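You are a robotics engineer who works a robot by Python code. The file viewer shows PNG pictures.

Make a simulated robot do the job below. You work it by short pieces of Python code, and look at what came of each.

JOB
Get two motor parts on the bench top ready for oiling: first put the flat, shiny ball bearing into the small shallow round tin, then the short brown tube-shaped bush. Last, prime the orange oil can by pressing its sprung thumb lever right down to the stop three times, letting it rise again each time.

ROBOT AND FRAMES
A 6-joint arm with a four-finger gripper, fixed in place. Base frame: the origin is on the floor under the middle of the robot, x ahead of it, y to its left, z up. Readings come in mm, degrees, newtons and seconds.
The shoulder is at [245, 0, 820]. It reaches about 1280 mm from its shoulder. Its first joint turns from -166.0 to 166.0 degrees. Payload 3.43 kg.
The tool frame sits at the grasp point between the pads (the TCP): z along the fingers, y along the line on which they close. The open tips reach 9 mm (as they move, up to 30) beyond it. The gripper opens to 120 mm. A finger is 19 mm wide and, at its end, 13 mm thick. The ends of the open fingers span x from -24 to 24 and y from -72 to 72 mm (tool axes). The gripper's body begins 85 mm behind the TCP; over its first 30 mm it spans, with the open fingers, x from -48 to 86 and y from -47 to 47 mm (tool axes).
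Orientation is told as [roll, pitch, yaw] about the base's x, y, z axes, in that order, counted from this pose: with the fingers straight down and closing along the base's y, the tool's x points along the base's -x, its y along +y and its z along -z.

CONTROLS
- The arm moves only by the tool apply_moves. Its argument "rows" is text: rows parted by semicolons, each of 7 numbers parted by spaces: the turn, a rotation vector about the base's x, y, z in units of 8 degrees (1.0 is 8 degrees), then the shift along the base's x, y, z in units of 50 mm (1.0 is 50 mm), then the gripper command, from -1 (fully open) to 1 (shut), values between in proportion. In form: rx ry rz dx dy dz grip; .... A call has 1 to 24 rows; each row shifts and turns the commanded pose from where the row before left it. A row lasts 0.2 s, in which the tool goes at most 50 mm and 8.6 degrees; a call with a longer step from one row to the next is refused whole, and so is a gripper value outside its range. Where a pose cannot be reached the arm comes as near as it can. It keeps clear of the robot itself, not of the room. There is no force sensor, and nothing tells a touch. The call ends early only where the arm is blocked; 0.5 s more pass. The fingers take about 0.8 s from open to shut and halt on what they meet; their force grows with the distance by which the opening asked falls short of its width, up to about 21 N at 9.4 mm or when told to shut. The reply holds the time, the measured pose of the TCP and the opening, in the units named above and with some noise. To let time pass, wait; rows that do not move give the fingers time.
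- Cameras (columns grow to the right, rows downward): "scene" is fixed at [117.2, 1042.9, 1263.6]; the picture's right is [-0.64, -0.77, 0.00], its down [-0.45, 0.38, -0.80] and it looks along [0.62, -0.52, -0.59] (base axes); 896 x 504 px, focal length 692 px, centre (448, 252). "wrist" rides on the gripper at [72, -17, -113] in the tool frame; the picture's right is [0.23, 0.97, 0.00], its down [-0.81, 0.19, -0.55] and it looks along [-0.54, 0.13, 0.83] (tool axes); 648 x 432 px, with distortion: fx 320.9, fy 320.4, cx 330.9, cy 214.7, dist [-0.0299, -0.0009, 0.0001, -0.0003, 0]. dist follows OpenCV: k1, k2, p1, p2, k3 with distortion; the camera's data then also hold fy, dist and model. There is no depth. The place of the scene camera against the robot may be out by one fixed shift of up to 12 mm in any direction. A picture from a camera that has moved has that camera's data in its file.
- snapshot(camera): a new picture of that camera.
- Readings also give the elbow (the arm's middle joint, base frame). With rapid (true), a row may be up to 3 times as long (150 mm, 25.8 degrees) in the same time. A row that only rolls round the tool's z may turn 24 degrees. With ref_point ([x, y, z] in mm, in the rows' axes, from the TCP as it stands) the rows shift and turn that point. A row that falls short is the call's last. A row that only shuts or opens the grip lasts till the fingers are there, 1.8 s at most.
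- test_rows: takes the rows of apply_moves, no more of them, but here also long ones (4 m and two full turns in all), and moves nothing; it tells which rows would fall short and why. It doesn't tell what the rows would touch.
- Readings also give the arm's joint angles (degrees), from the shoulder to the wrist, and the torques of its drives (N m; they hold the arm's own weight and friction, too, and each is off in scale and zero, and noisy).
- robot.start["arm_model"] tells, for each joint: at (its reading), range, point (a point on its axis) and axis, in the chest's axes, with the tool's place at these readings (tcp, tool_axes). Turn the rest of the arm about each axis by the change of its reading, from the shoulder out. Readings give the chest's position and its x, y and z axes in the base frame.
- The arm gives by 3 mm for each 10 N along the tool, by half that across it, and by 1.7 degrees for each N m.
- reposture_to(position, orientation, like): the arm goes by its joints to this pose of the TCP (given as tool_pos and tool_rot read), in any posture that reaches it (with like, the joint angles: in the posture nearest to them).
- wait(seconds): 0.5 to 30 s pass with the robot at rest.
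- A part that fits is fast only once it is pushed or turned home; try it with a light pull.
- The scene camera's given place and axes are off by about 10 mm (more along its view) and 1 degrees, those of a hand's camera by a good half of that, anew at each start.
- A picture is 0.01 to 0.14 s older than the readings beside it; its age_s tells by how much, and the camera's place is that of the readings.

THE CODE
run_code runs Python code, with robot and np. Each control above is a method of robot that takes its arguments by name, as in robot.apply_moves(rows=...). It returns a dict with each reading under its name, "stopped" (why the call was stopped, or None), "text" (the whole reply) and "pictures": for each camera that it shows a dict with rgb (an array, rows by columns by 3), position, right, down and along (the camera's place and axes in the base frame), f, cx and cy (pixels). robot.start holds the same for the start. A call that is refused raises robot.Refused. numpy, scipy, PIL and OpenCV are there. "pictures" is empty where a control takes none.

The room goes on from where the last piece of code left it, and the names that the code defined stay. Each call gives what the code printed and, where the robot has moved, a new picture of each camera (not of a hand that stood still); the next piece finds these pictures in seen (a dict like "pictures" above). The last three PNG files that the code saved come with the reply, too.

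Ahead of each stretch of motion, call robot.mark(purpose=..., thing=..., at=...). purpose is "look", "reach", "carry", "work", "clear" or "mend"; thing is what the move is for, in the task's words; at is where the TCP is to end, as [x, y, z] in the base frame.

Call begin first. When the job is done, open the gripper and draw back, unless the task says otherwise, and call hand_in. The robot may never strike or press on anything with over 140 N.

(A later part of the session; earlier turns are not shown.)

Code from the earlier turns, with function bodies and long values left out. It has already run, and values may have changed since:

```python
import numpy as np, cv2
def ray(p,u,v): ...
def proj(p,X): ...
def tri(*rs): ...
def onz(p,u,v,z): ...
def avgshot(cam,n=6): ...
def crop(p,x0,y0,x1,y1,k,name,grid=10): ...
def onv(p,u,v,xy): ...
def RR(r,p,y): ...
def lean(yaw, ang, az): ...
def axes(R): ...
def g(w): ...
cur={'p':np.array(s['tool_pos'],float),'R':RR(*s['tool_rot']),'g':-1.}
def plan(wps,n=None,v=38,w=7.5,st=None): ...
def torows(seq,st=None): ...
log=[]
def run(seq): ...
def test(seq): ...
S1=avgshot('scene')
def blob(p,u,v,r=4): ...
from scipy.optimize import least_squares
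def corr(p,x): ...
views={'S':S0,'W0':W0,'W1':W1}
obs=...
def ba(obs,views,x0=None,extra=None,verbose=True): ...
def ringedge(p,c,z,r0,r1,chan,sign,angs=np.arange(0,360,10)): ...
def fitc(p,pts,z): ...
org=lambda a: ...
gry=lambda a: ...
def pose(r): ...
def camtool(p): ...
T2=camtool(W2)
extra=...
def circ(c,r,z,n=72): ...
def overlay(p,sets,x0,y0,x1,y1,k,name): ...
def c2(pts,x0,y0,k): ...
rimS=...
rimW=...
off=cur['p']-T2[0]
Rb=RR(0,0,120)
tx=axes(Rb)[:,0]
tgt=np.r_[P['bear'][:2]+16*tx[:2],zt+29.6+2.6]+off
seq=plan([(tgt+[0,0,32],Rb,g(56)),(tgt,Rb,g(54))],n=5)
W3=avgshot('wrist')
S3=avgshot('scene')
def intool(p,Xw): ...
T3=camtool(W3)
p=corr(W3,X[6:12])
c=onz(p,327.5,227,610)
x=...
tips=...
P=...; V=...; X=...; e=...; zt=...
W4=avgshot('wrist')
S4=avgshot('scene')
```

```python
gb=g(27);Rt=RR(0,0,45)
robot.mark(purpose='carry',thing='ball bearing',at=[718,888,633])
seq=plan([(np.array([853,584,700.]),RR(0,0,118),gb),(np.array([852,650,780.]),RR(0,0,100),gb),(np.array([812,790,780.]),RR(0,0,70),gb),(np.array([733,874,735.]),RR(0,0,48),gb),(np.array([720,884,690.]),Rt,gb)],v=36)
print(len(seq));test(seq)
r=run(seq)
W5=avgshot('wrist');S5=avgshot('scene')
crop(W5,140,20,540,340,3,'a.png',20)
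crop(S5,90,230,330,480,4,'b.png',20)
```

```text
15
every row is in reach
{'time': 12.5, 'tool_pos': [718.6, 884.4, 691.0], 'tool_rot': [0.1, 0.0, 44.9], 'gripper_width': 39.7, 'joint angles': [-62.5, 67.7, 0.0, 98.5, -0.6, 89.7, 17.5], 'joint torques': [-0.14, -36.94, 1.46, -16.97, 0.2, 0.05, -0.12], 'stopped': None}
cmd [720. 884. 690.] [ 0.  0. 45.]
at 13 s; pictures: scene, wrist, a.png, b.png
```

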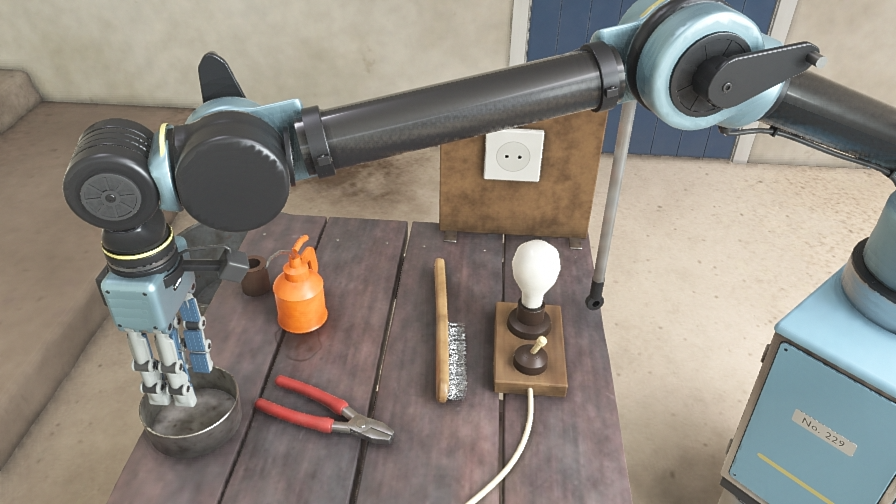

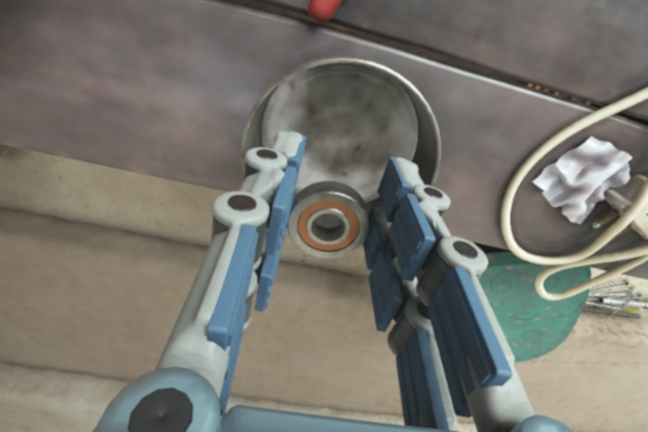

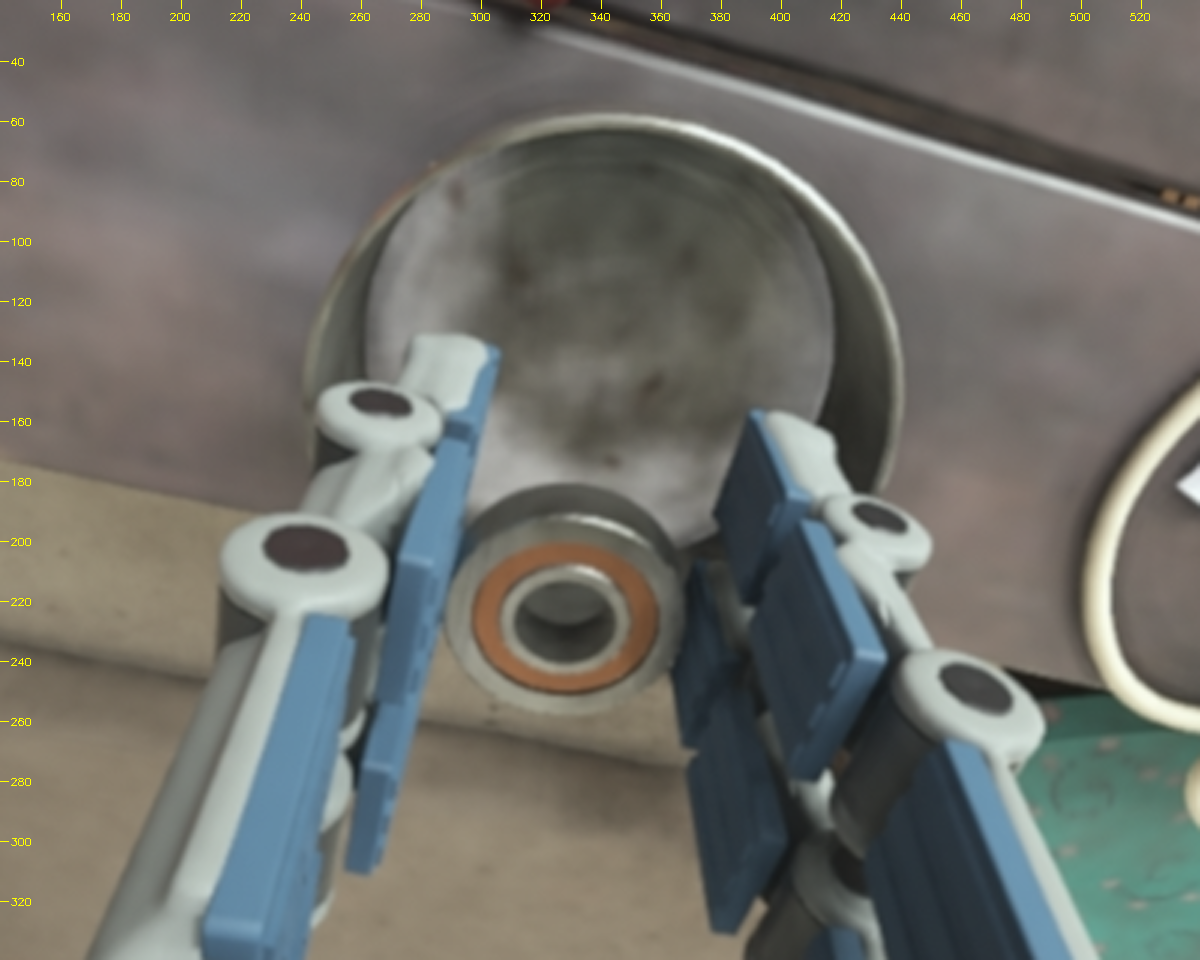

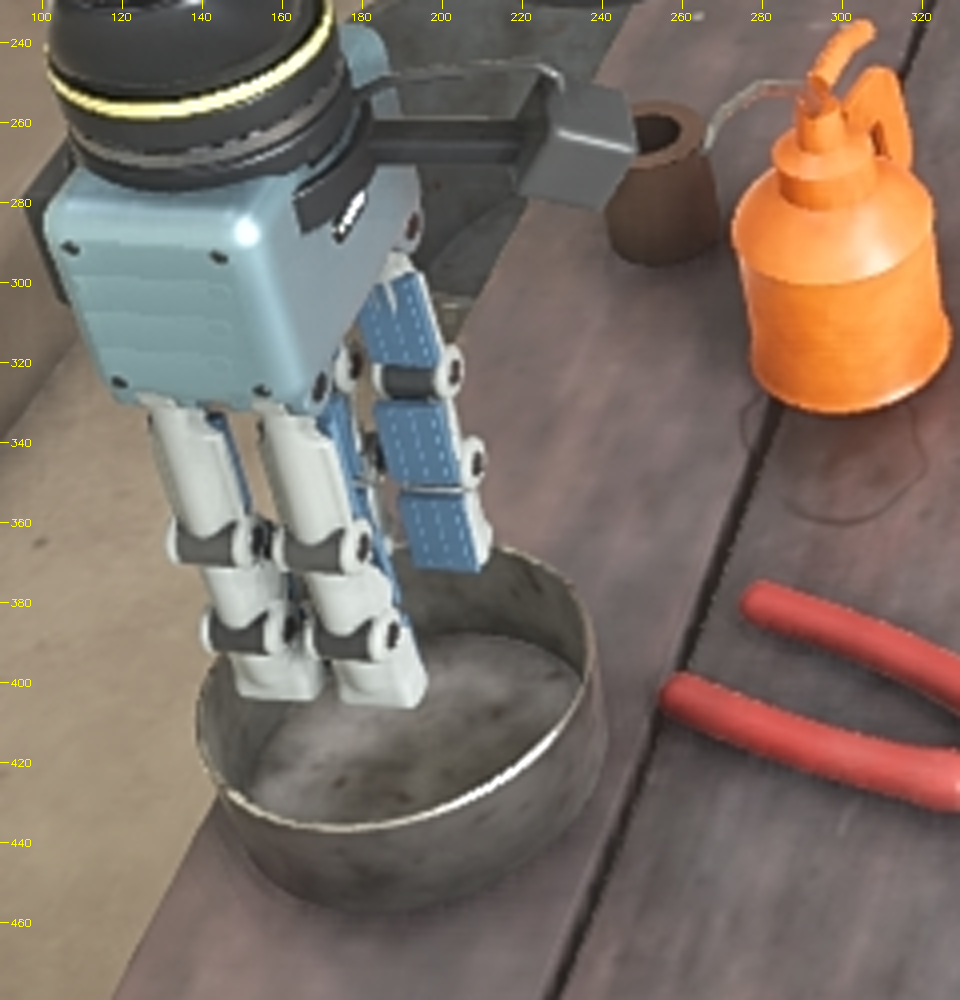

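```python
T5=camtool(W5);print(T5[0],r['elbow'])
p=corr(W5,X[6:12]);Sc=V['S']
rim5=c2([(308,385),(330,290),(385,212),(470,150),(540,127),(610,120),(700,131),(770,163),(830,215),(875,290),(897,380),(890,460)],140,20,3)
fl5=c2([(366,350),(372,285),(405,215),(800,222),(826,280),(833,345),(820,410),(700,541)],140,20,3)
for z in (634,636,638):
    print(z,fitc(Sc,rimS,z),fitc(V['W1'],rimW,z),fitc(p,rim5,z))
for z in (599,602,605): print(z,fitc(p,fl5,z))
flS=c2([(100,915),(140,845),(220,785),(300,757),(370,758),(415,785)],130,200,4)
for z in (599,602,605): print('S',z,fitc(Sc,flS,z))
# rod
for rr,uv in [(log[0],(768,100)),(log[1],(682,147)),(log[2],(659,162)),(log[4],(595,300))]:
    a=-np.radians(rr['joint angles'][0]);n=np.array([-np.sin(a),np.cos(a),0]);o,d=ray(Sc,*uv)
    print(rr['elbow'],[ (o+d*((np.array([245,0,0])+k*n-o)@n)/(d@n)).round() for k in (0,-80)])
```

```text
[719.73175508 886.13536133 690.87869195] [457.8, 410.7, 1009.6]
634 (array([717.43126149, 885.44406128,  53.80964843]), np.float64(0.5521196301429099)) (array([714.88826646, 890.8281348 ,  53.97690127]), np.float64(0.6238596321833774)) (array([717.04932446, 886.9728096 ,  54.684523  ]), np.float64(0.20454561173281285))
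636 (array([715.50026147, 885.88211706,  53.63398605]), np.float64(0.5503112895615211)) (array([715.3664937 , 888.23797371,  53.64060668]), np.float64(0.6199207138652445)) (array([716.63469468, 886.16511674,  54.02493392]), np.float64(0.20207180900432314))
638 (array([713.56926173, 886.32017262,  53.45832363]), np.float64(0.5485029705974103)) (array([715.84471963, 885.64780675,  53.30431662]), np.float64(0.6159825753782918)) (array([716.22006599, 885.35743037,  53.36534696]), np.float64(0.19959824586248853))
599 (array([716.52207202, 886.13707203,  50.45143541]), np.float64(0.08172537598045207))
602 (array([716.0164309 , 885.14950791,  49.69782981]), np.float64(0.0805042476320963))
605 (array([715.51078762, 884.16194296,  48.9442245 ]), np.float64(0.0792831469721082))
S 599 (array([707.22605994, 881.85871414,  52.49728993]), np.float64(1.4251256631329448))
S 602 (array([704.54279384, 882.49865473,  52.24633763]), np.float64(1.416792241626499))
S 605 (array([701.85937596, 883.13853895,  51.99551915]), np.float64(1.4084952387253507))
[422.8, 178.7, 1248.1] [array([458., 217., 905.]), array([492., 137., 871.])]
[484.5, 248.8, 1174.6] [array([519., 281., 838.]), array([558., 207., 797.])]
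[509.8, 264.2, 1147.1] [array([540., 291., 811.]), array([580., 219., 768.])]
[457.8, 410.7, 1009.6] [array([485., 462., 705.]), array([535., 384., 630.])]
at 13 s; pictures: none, as the robot has not moved
```

```python
crop(S5,540,200,660,340,8,'a.png',10)
crop(S3,630,120,700,190,8,'b.png',10)
crop(S1,740,60,810,130,8,'c.png',10)
for uv in [(589,235),(598,290),(610,365),(619,420),(632,503)]: print('edge',onz(Sc,*uv,zt).round())
for uv in [(496,301.5),(560.5,305.5),(567,385),(494.5,381.5)]: print('block',onz(Sc,*uv,618).round())
for rr in log: print(rr['elbow'],rr['joint angles'],rr['tool_pos'],rr['chest position'])
```

```text
edge [668. 231. 598.]
edge [568. 330. 598.]
edge [460. 438. 598.]
edge [396. 501. 598.]
edge [317. 581. 598.]
block [629. 481. 618.]
block [566. 418. 618.]
block [462. 523. 618.]
block [523. 587. 618.]
[422.8, 178.7, 1248.1] [-45.5, 30.5, 0.0, 109.7, -0.3, 89.7, -22.6] [797.8, 547.3, 846.5] [255.3, -0.3, 816.1]
[484.5, 248.8, 1174.6] [-45.7, 44.4, 0.0, 119.1, -0.4, 89.6, -74.3] [841.6, 597.1, 705.6] [255.3, -0.3, 816.1]
[509.8, 264.2, 1147.1] [-44.7, 49.0, 0.0, 126.6, -0.6, 89.6, -75.3] [847.6, 583.6, 628.8] [255.4, -0.3, 816.1]
[509.8, 264.2, 1147.1] [-44.7, 49.0, 0.0, 126.5, -0.6, 89.6, -75.2] [847.2, 584.6, 630.1] [255.3, -0.3, 816.1]
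[457.8, 410.7, 1009.6] [-62.5, 67.7, 0.0, 98.5, -0.6, 89.7, 17.5] [718.6, 884.4, 691.0] [255.3, -0.3, 816.1]
at 13 s; pictures: a.png, b.png, c.png
```

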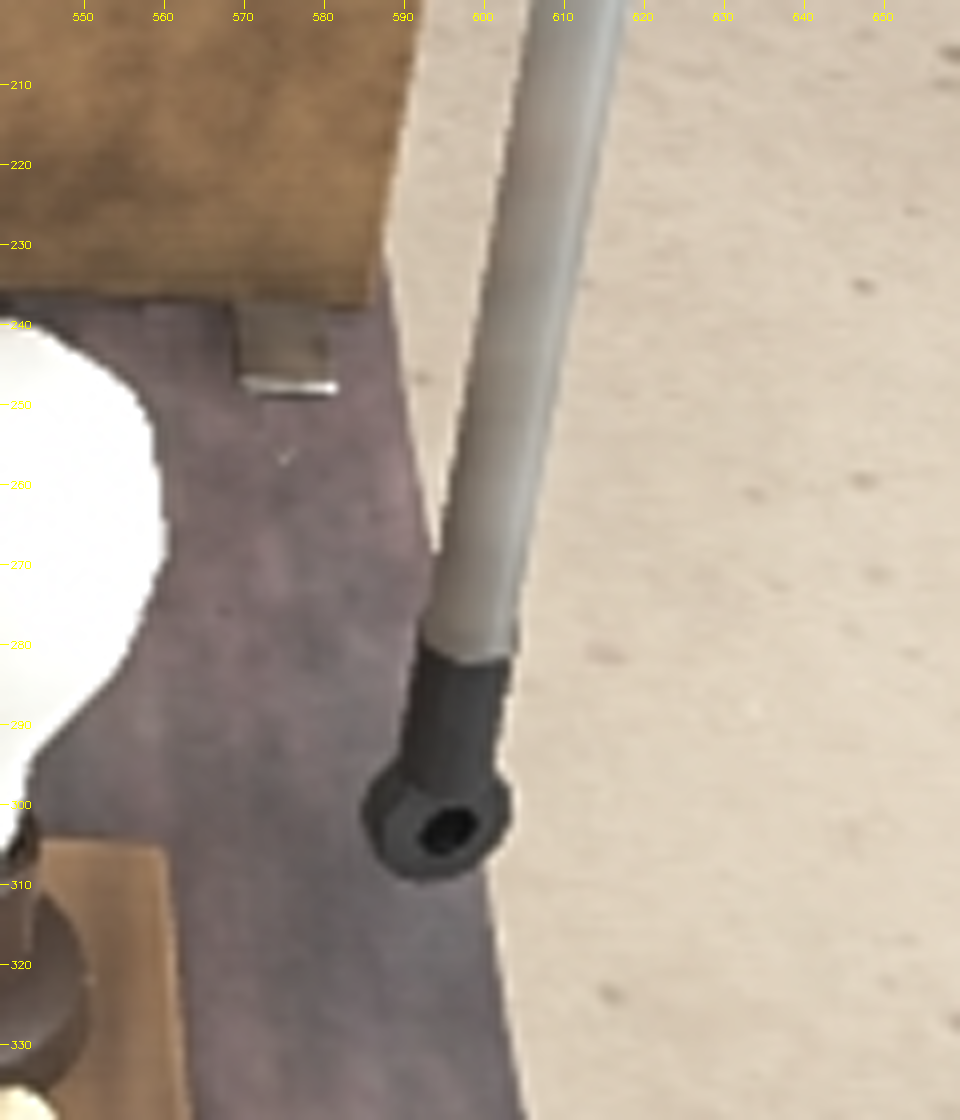

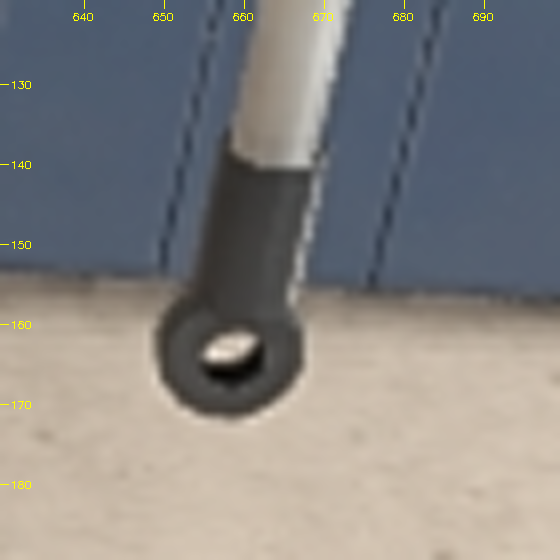

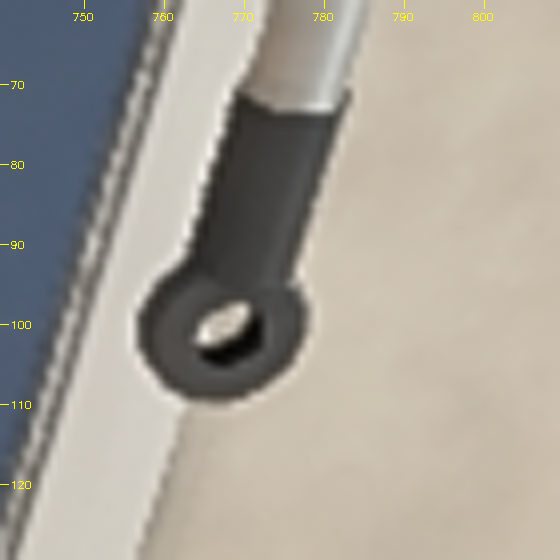

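```python
data=[(log[0],(767.5,100)),(log[1],(682,148)),(log[2],(658.3,163)),(log[4],(594.3,301.5))]
def eye(el,x):
    a=np.arctan2(el[1],el[0]-244.5);return np.array(el)+x[0]*np.array([np.cos(a),np.sin(a),0])+x[1]*np.array([-np.sin(a),np.cos(a),0])+[0,0,x[2]]
so=least_squares(lambda x:np.concatenate([proj(Sc,eye(rr['elbow'],x))[0]-uv for rr,uv in data]),[10,-80,-380]);xe=so.x
print(xe.round(1),so.fun.round(1),eye(log[4]['elbow'],xe))
sh=np.array([244.5,-.3,819.6])
for rr in log:
    pp,A=pose(rr);w=pp-243*A[:,2];print(np.linalg.norm(np.array(rr['elbow'])-sh).round(1),np.linalg.norm(w-rr['elbow']).round(1))
def elbow(p,R,L1=498,L2=546):
    w=np.array(p)-243*axes(R)[:,2]-sh;d=np.linalg.norm(w);h=np.hypot(*w[:2])
    al=np.arctan2(w[2],h)+np.arccos(min(1,(L1**2+d*d-L2**2)/(2*L1*d)))
    return sh+np.r_[w[:2]/h*L1*np.cos(al),L1*np.sin(al)]
print(elbow(log[4]['tool_pos'],Rt))
for an in (0,2,3,5): 
    e=elbow([718,886,633],lean(45,an,55));print(an,e.round(),eye(e,xe).round())
```

```text
[  22.3  -70.1 -373.1] [ 0.7 -0.3  1.6  0.4  0.1 -0.7 -2.4  1. ] [530.3247514  398.16837087 636.47236794]
497.4 550.1
495.7 548.2
497.6 540.8
497.6 540.4
500.5 545.9
[ 462.87343576  407.19837295 1004.70029335]
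0 [466. 414. 985.] [538. 401. 612.]
2 [463. 410. 999.] [535. 396. 626.]
3 [ 462.  407. 1006.] [534. 394. 633.]
5 [ 459.  403. 1018.] [531. 390. 645.]
at 13 s; pictures: none, as the robot has not moved
```

```python
tin=np.array([716.4,885.8]);Rl=lean(45,2.5,45)
tg=np.array([719.3,886.3,632.0])
seq=plan([(tg+[0,0,38],Rl,gb),(tg,Rl,gb)],n=5)
test(seq)
r=run(seq);print(r['elbow'],eye(r['elbow'],xe))
W6=avgshot('wrist');S6=avgshot('scene')
crop(W6,140,40,540,360,3,'a.png',20)
crop(S6,110,300,290,480,5,'b.png',20)
```

```text
every row is in reach
{'time': 13.8, 'tool_pos': [716.4, 887.5, 633.1], 'tool_rot': [0.0, -2.2, 44.9], 'gripper_width': 39.7, 'joint angles': [-62.8, 68.5, 0.0, 105.2, -1.3, 87.5, 17.8], 'joint torques': [-2.34, -35.24, 1.08, -14.58, 0.22, -0.02, 0.06], 'stopped': None}
cmd [719.3 886.3 632. ] [ 0.  -2.5 45. ]
[457.9, 408.9, 1004.4] [530.3996558  396.223991   631.27236794]
at 14 s; pictures: scene, wrist, a.png, b.png
```

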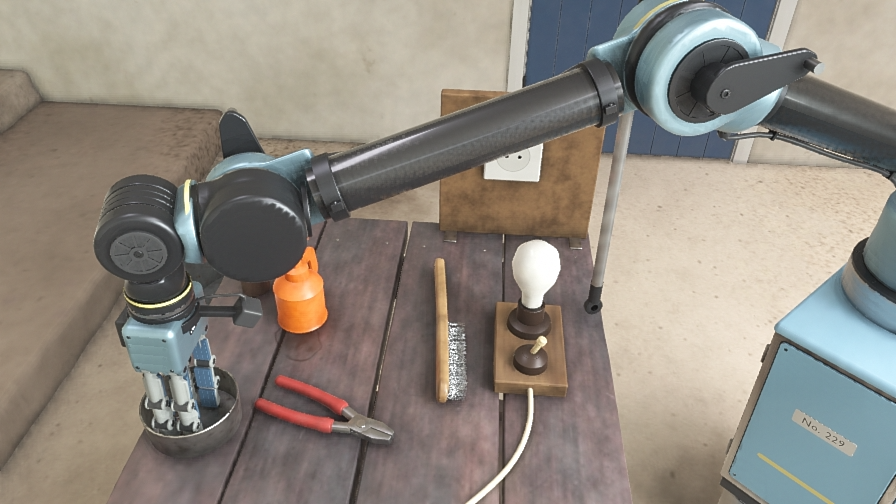

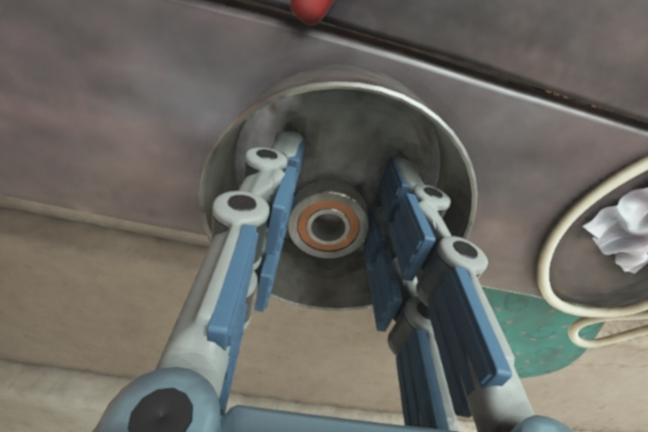

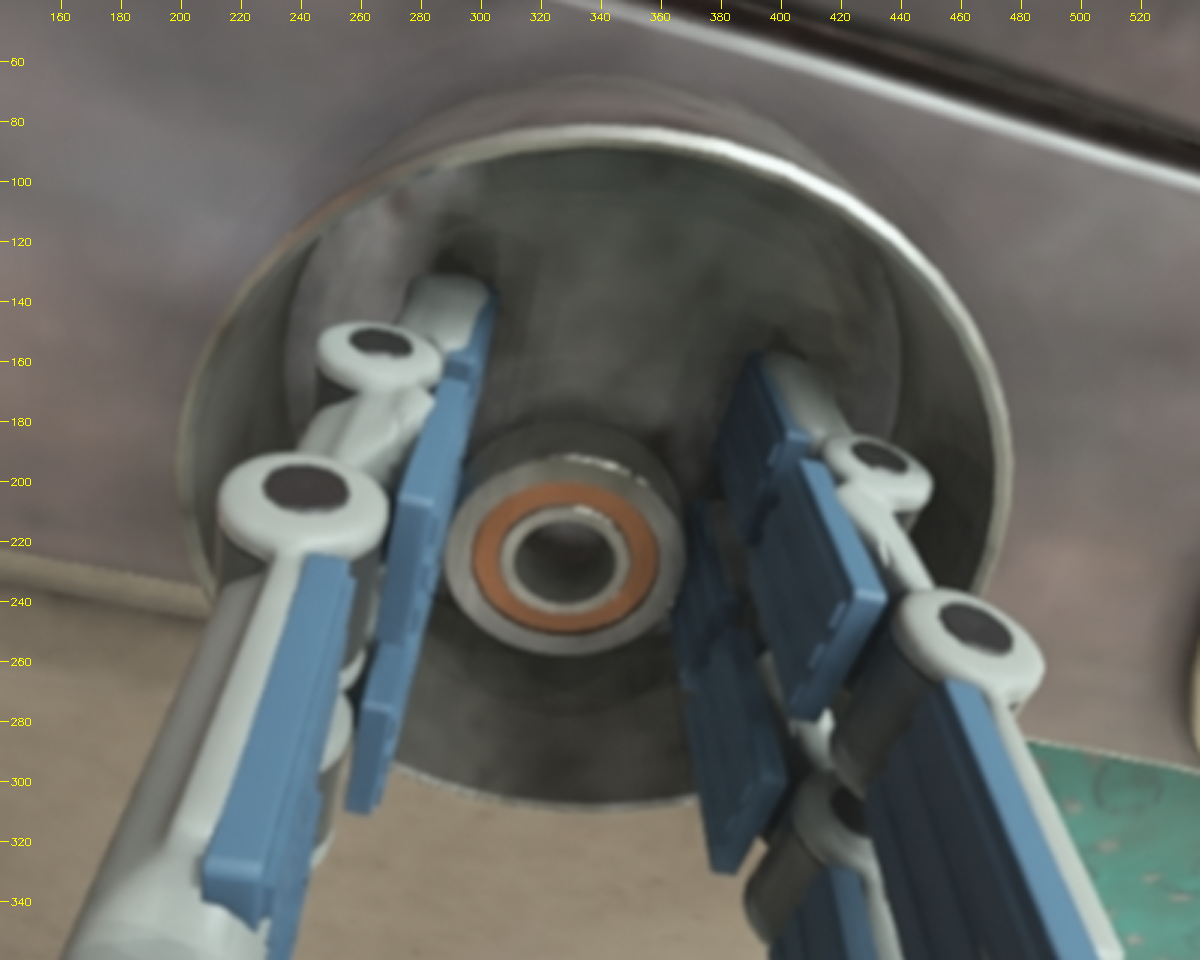

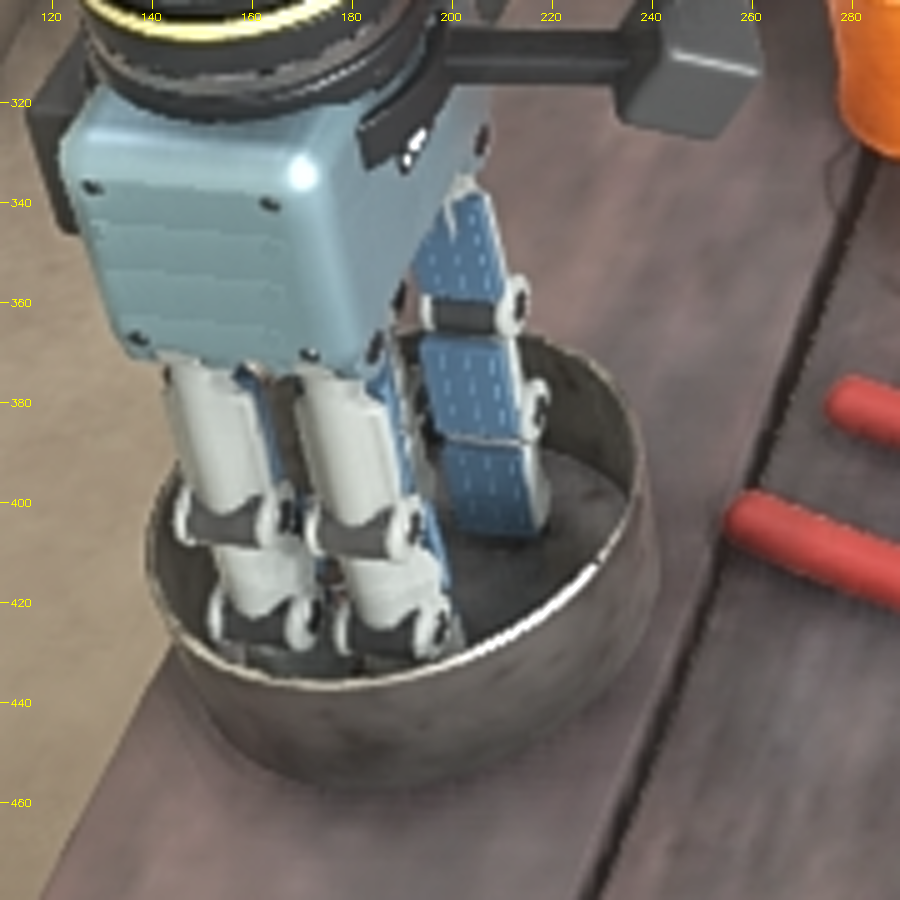

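```python
robot.mark(purpose='clear',thing='ball bearing',at=[719,886,690])
r=run([(cur['p'],cur['R'],g(45.5))])
up=plan([(tg+[0,0,56],Rl,g(45.5))],n=3)
r=run(up)
W7=avgshot('wrist');S7=avgshot('scene')
crop(W7,140,20,540,340,3,'a.png',20)
```

```text
{'time': 14.6, 'tool_pos': [716.3, 887.9, 632.9], 'tool_rot': [0.0, -2.4, 44.9], 'gripper_width': 45.6, 'joint angles': [-62.8, 68.4, 0.0, 105.3, -1.4, 87.3, 17.8], 'joint torques': [-0.38, -34.69, 1.25, -14.46, 0.09, -0.25, -0.04], 'stopped': None}
cmd [719.3 886.3 632. ] [ 0.  -2.5 45. ]
{'time': 15.8, 'tool_pos': [717.0, 887.7, 689.5], 'tool_rot': [0.1, -2.8, 45.0], 'gripper_width': 45.6, 'joint angles': [-62.8, 65.8, 0.0, 100.7, -1.4, 87.1, 17.9], 'joint torques': [-0.47, -36.52, 1.37, -16.43, 0.15, -0.11, -0.1], 'stopped': None}
cmd [719.3 886.3 688. ] [ 0.  -2.5 45. ]
at 16 s; pictures: scene, wrist, a.png
```

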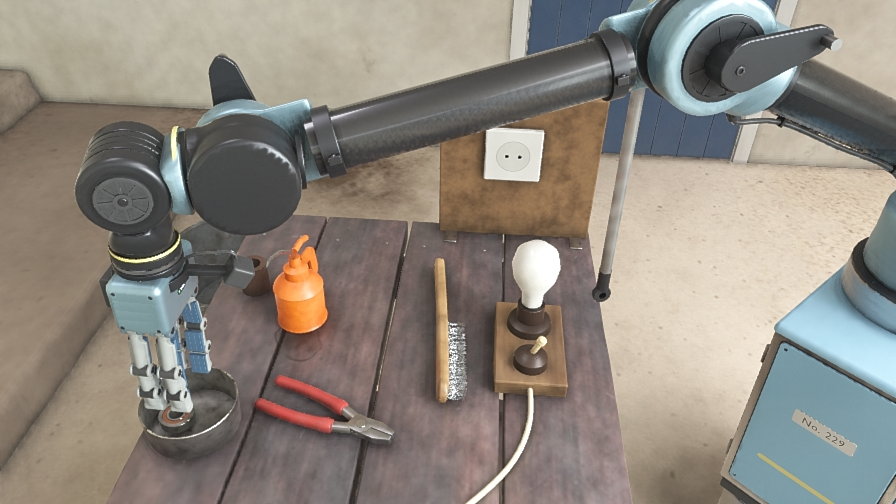

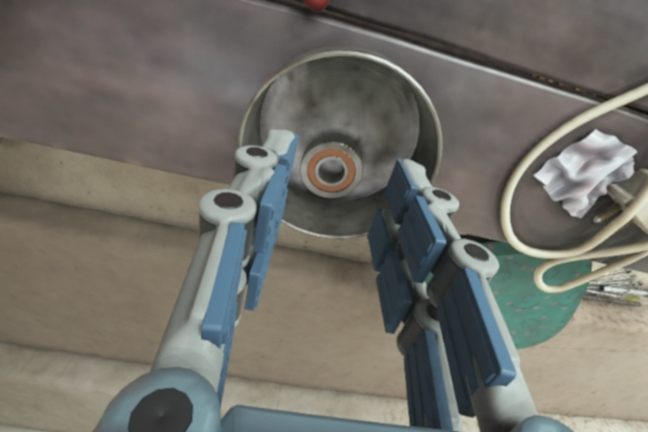

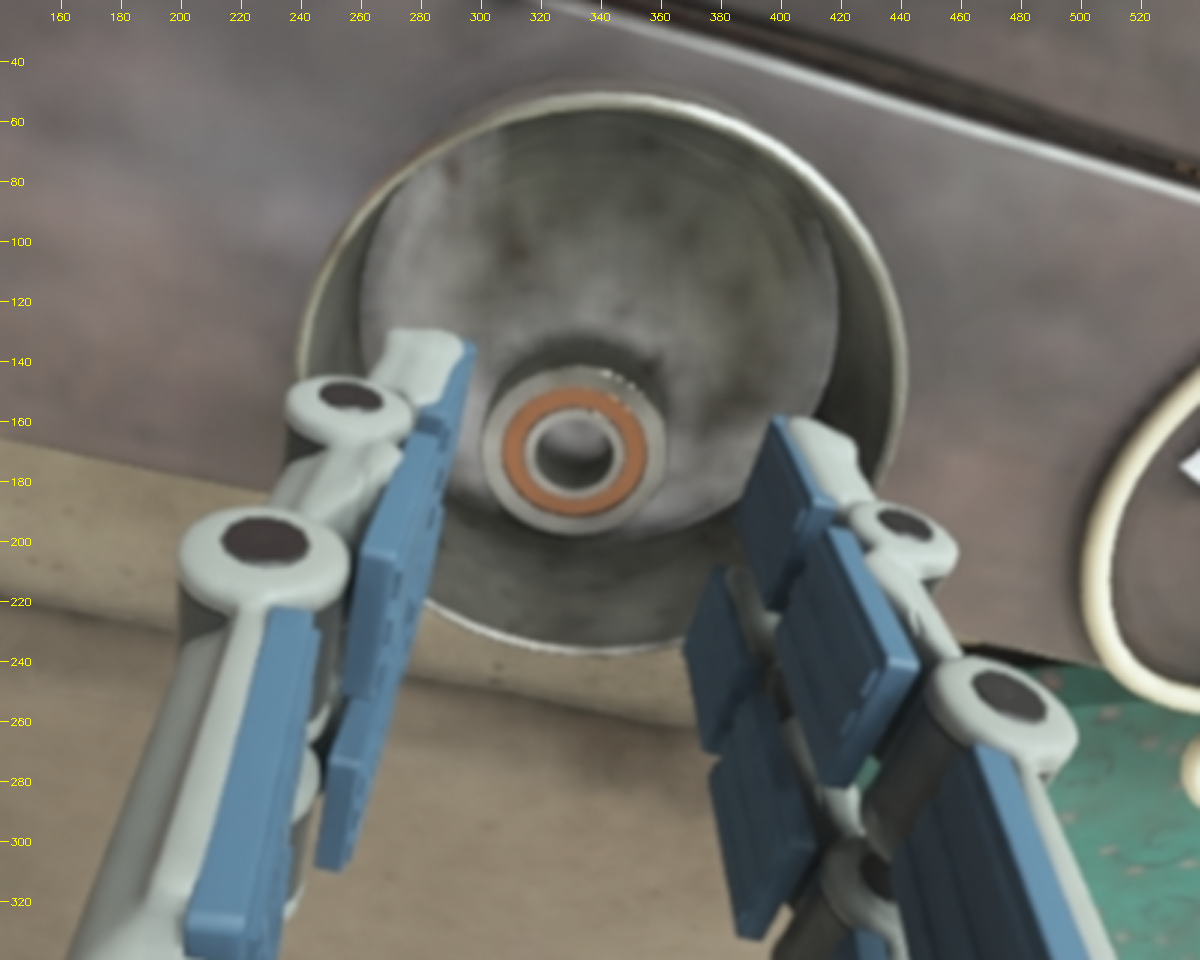

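```python
p=corr(W7,X[6:12]);c=onz(p,331.5,170,612)
for z in (611,613): print(z,[fitc(p,ringedge(p,c,z,*a),z)[0].round(2) for a in [(12.5,17.5,org,-1),(17,23,gry,-1)]])
rim7=c2([(302,375),(325,275),(385,190),(470,128),(540,105),(610,99),(700,111),(770,147),(830,200),(877,275),(901,365),(890,455),(450,617),(520,643),(600,652),(670,643)],140,20,3)
for z in (636,638): print(fitc(p,rim7,z))
bush=P['bush'].copy();print(bush)
robot.mark(purpose='reach',thing='bush',at=[902,725,652])
seq=plan([(np.array([735,874,722.]),lean(45,2,45),g(50)),(np.array([812,808,748.]),Rt,g(60)),(np.array([890,735,730.]),Rt,g(62)),(np.array([904.5,722,696.]),Rt,g(60))],v=38)
print(len(seq),[eye(elbow(q,Q),xe).round().tolist() for q,Q,_ in seq]);test(seq)
r=run(seq)
W8=avgshot('wrist');S8=avgshot('scene')
crop(W8,0,0,648,432,2,'a.png',40)
crop(S8,200,160,380,340,6,'b.png',20)
```

```text
611 [array([729.77, 901.29,  15.23]), array([729.92, 901.56,  19.88])]
613 [array([729.16, 900.38,  15.05]), array([729.39, 900.67,  19.67])]
(array([715.66900121, 887.2438925 ,  53.62667998]), np.float64(0.29172926421741807))
(array([715.1967558 , 886.38198999,  52.95091784]), np.float64(0.28804730208761203))
[891.06736699 713.3083527  642.74282223]
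9 [[534.0, 385.0, 651.0], [541.0, 375.0, 658.0], [553.0, 361.0, 665.0], [566.0, 346.0, 671.0], [578.0, 330.0, 676.0], [589.0, 314.0, 682.0], [600.0, 301.0, 682.0], [607.0, 297.0, 678.0], [610.0, 296.0, 674.0]]
every row is in reach
{'time': 18.3, 'tool_pos': [900.6, 722.1, 697.0], 'tool_rot': [-0.1, 0.1, 45.1], 'gripper_width': 60.1, 'joint angles': [-48.4, 61.5, 0.0, 103.7, -0.7, 89.6, 3.2], 'joint torques': [-0.89, -35.62, 1.16, -16.75, 0.05, 0.22, -0.05], 'stopped': None}
cmd [904.5 722.  696. ] [ 0.  0. 45.]
at 18 s; pictures: scene, wrist, a.png, b.png
```

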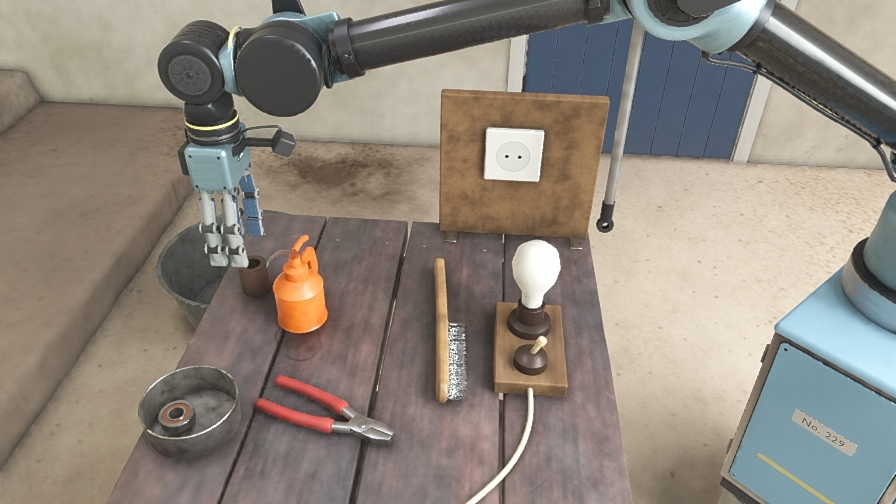

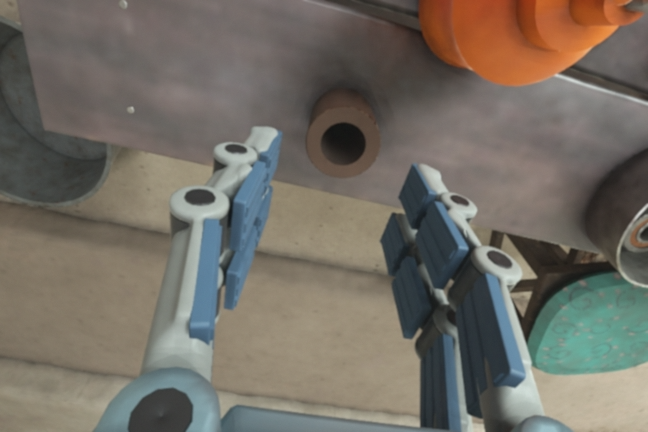

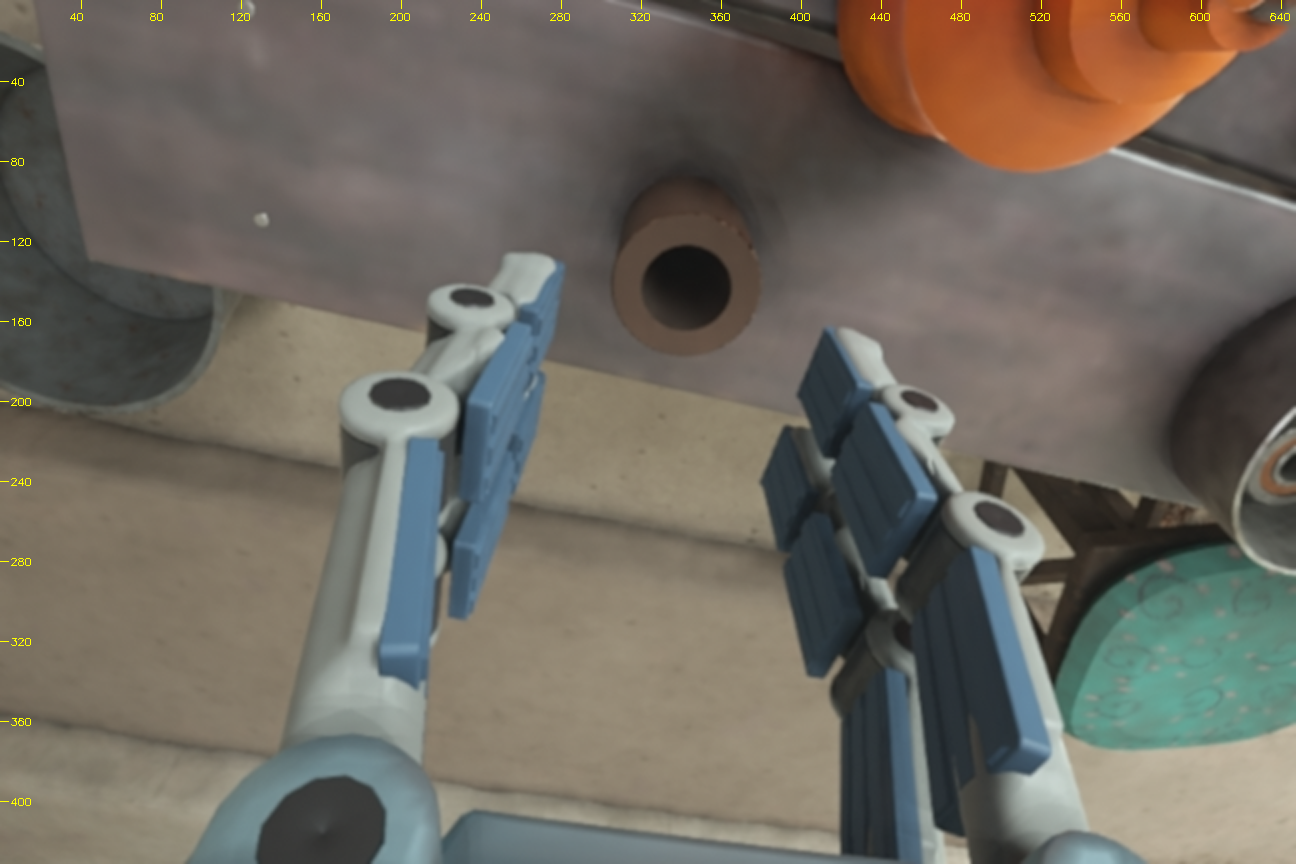

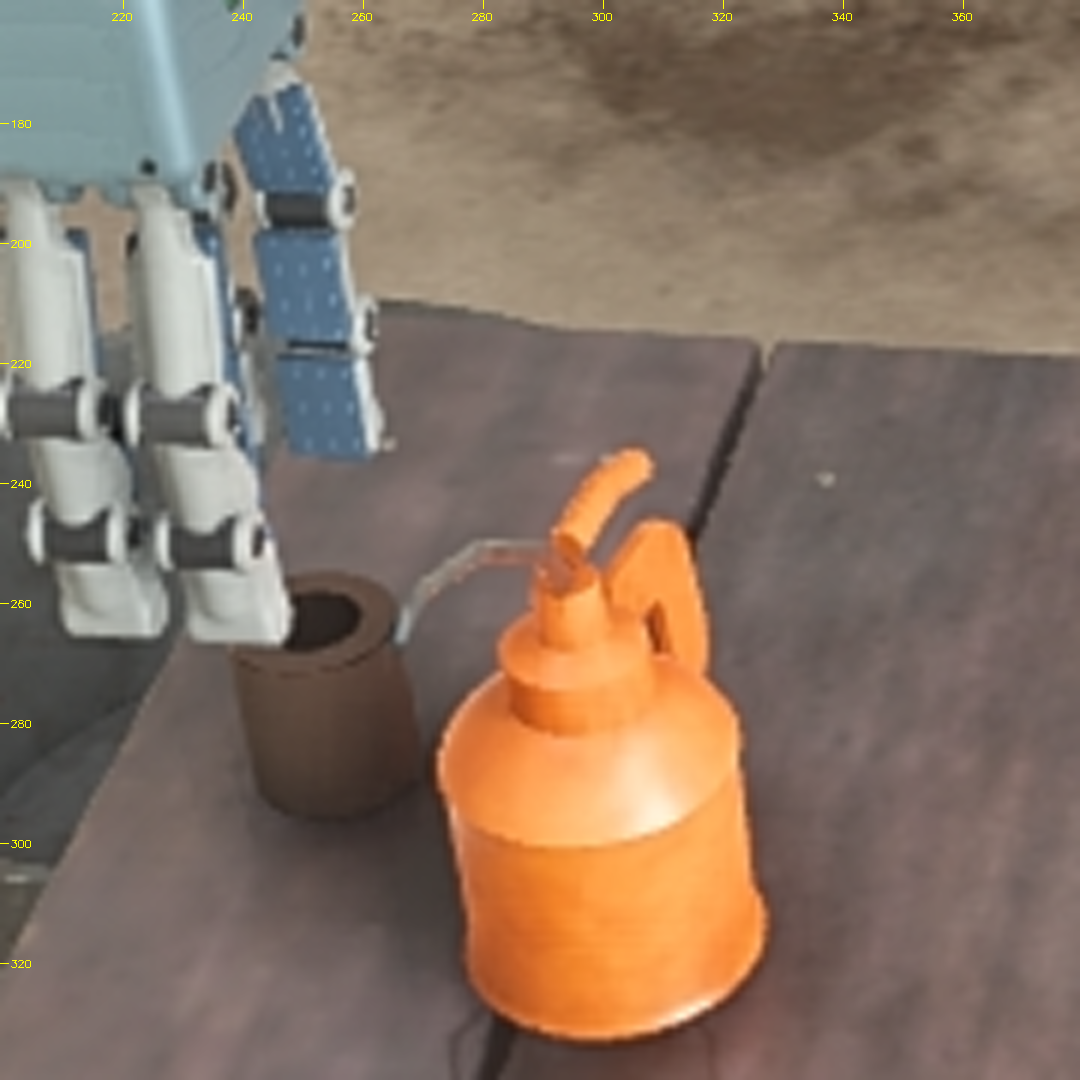

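```python
T8=camtool(W8);p=corr(W8,X[6:12]);zb=bush[2];c=onz(p,343,143,zb)
xi,e=fitc(p,ringedge(p,c,zb,7,16,gry,1),zb);xo,e2=fitc(p,ringedge(p,c,zb,16,24,org,-1,angs=np.arange(-60,150,10)),zb)
print(xi,e,xo,e2,T8[0],intool(W8,[*xi[:2],zb]))
off=cur['p']-T8[0];print(off)
tb=np.r_[xi[:2]+16*np.array([.7071,.7071]),zt+29.7+22]+off;print(tb)
if np.linalg.norm(xi[:2]-bush[:2])<4:
    r=run(plan([(tb,Rt,g(54))],n=4))
    r=run([(cur['p'],cur['R'],g(26))])
    W9=avgshot('wrist');S9=avgshot('scene')
    crop(W9,200,60,520,320,4,'a.png',20)
    crop(S9,200,200,340,320,8,'b.png',20)
```

```text
[892.43747355 712.53153074  11.93150094] 0.061905530872378094 [892.14332315 712.41563515  19.92177554] 0.23819837211830336 [902.6916177  722.58593138 697.92691536] [[14.27388366  0.26891275 55.21067276]]
[ 1.8083823  -0.58593138 -1.92691536]
[905.55945585 723.25919936 648.08558926]
{'time': 19.4, 'tool_pos': [902.3, 724.3, 649.4], 'tool_rot': [-0.1, 0.2, 45.1], 'gripper_width': 54.5, 'joint angles': [-48.3, 64.3, 0.0, 107.3, -0.6, 89.6, 3.1], 'joint torques': [-0.86, -36.07, 1.2, -16.87, 0.14, 0.25, -0.05], 'stopped': None}
cmd [905.6 723.3 648.1] [ 0.  0. 45.]
{'time': 20.2, 'tool_pos': [902.2, 722.0, 650.1], 'tool_rot': [-0.1, 0.2, 45.3], 'gripper_width': 38.5, 'joint angles': [-48.2, 64.2, 0.0, 107.4, -0.6, 89.7, 3.1], 'joint torques': [-0.6, -35.68, 1.34, -16.29, 0.27, -0.07, -0.03], 'stopped': None}
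cmd [905.6 723.3 648.1] [ 0.  0. 45.]
at 20 s; pictures: scene, wrist, a.png, b.png
```

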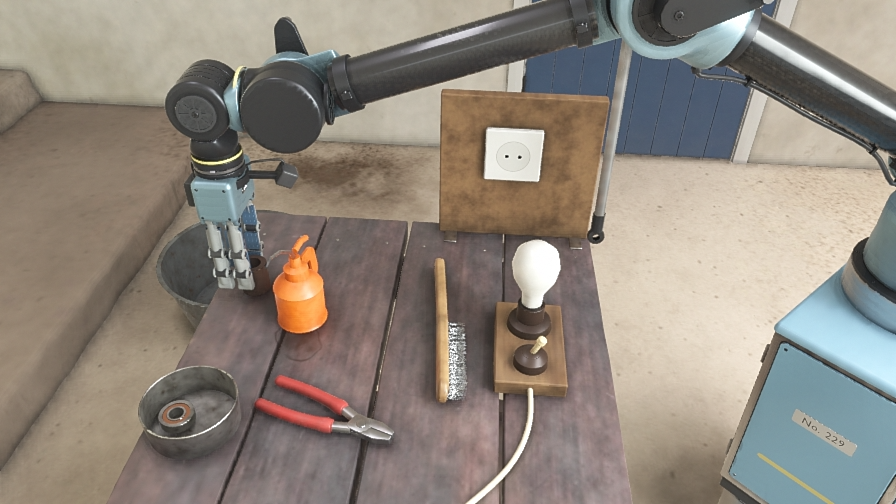

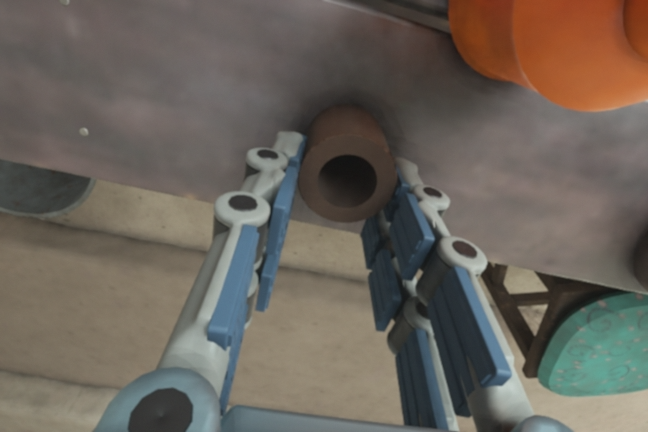

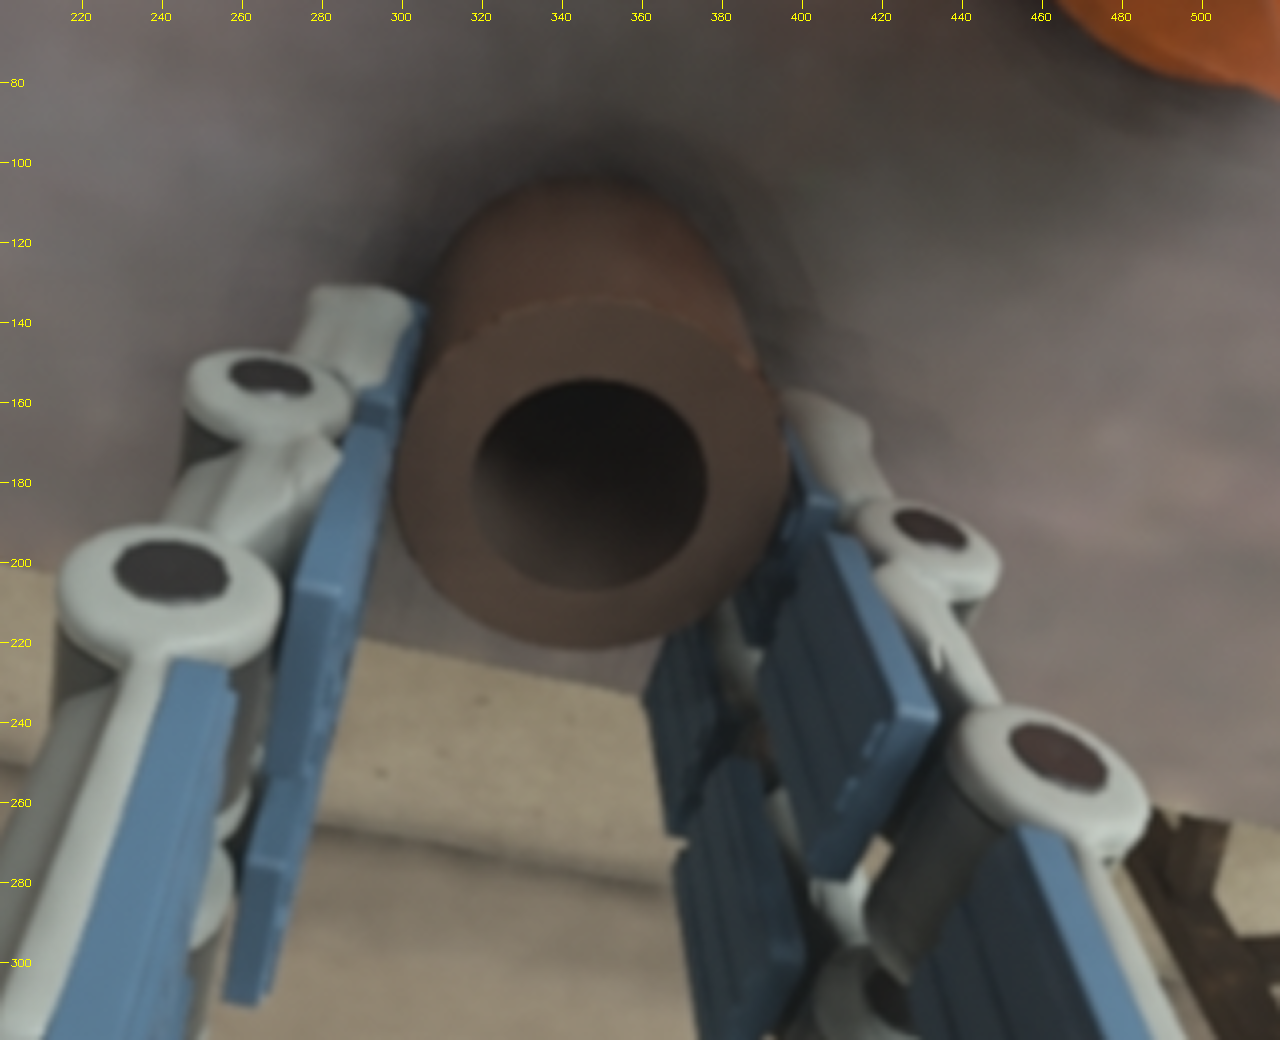

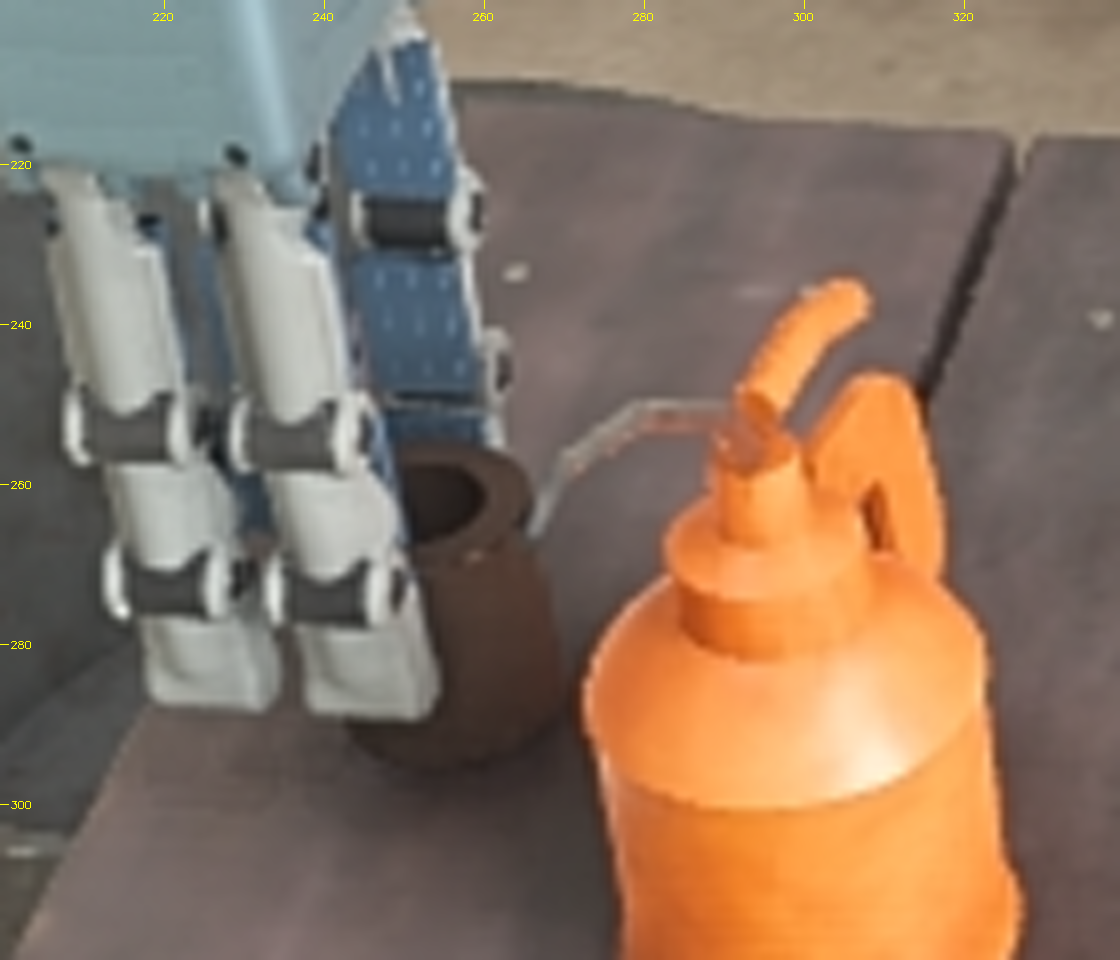

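```python
T9=camtool(W9);p=corr(W9,X[6:12]);c=onz(p,347.5,180,zb)
xi,e=fitc(p,ringedge(p,c,zb,7,16,gry,1),zb);bt=intool(W9,[*xi[:2],zb])[0];print(xi,e,T9[0],bt)
gu=g(26)
robot.mark(purpose='carry',thing='bush',at=[710,881,652])
seq=plan([(np.array([900,730,700.]),Rt,gu),(np.array([815,805,742.]),Rt,gu),(np.array([730,866,730.]),Rt,gu),(np.array([711,878.5,703.]),Rt,gu)],v=35)
print(len(seq),[eye(elbow(q,Q),xe).round().tolist() for q,Q,_ in seq]);test(seq)
r=run(seq)
W10=avgshot('wrist');S10=avgshot('scene')
crop(W10,140,20,540,340,3,'a.png',20)
crop(S10,110,290,290,470,5,'b.png',20)
```

```text
[893.40327384 711.72194959  11.90837318] 0.8058290504956643 [905.20146414 723.60836963 649.3687873 ] [1.67277071e+01 1.33636610e-03 6.67843551e+00]
11 [[613.0, 300.0, 663.0], [609.0, 300.0, 670.0], [603.0, 305.0, 673.0], [593.0, 315.0, 675.0], [581.0, 328.0, 674.0], [570.0, 341.0, 671.0], [559.0, 353.0, 668.0], [548.0, 366.0, 664.0], [538.0, 377.0, 660.0], [532.0, 384.0, 654.0], [530.0, 388.0, 650.0]]
every row is in reach
{'time': 22.9, 'tool_pos': [708.4, 879.4, 704.6], 'tool_rot': [0.0, 0.1, 45.0], 'gripper_width': 38.5, 'joint angles': [-62.9, 65.3, 0.0, 99.2, -0.7, 89.8, 17.7], 'joint torques': [-0.66, -37.7, 1.27, -18.24, 0.2, 0.33, -0.03], 'stopped': None}
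cmd [711.  878.5 703. ] [ 0.  0. 45.]
at 23 s; pictures: scene, wrist, a.png, b.png
```

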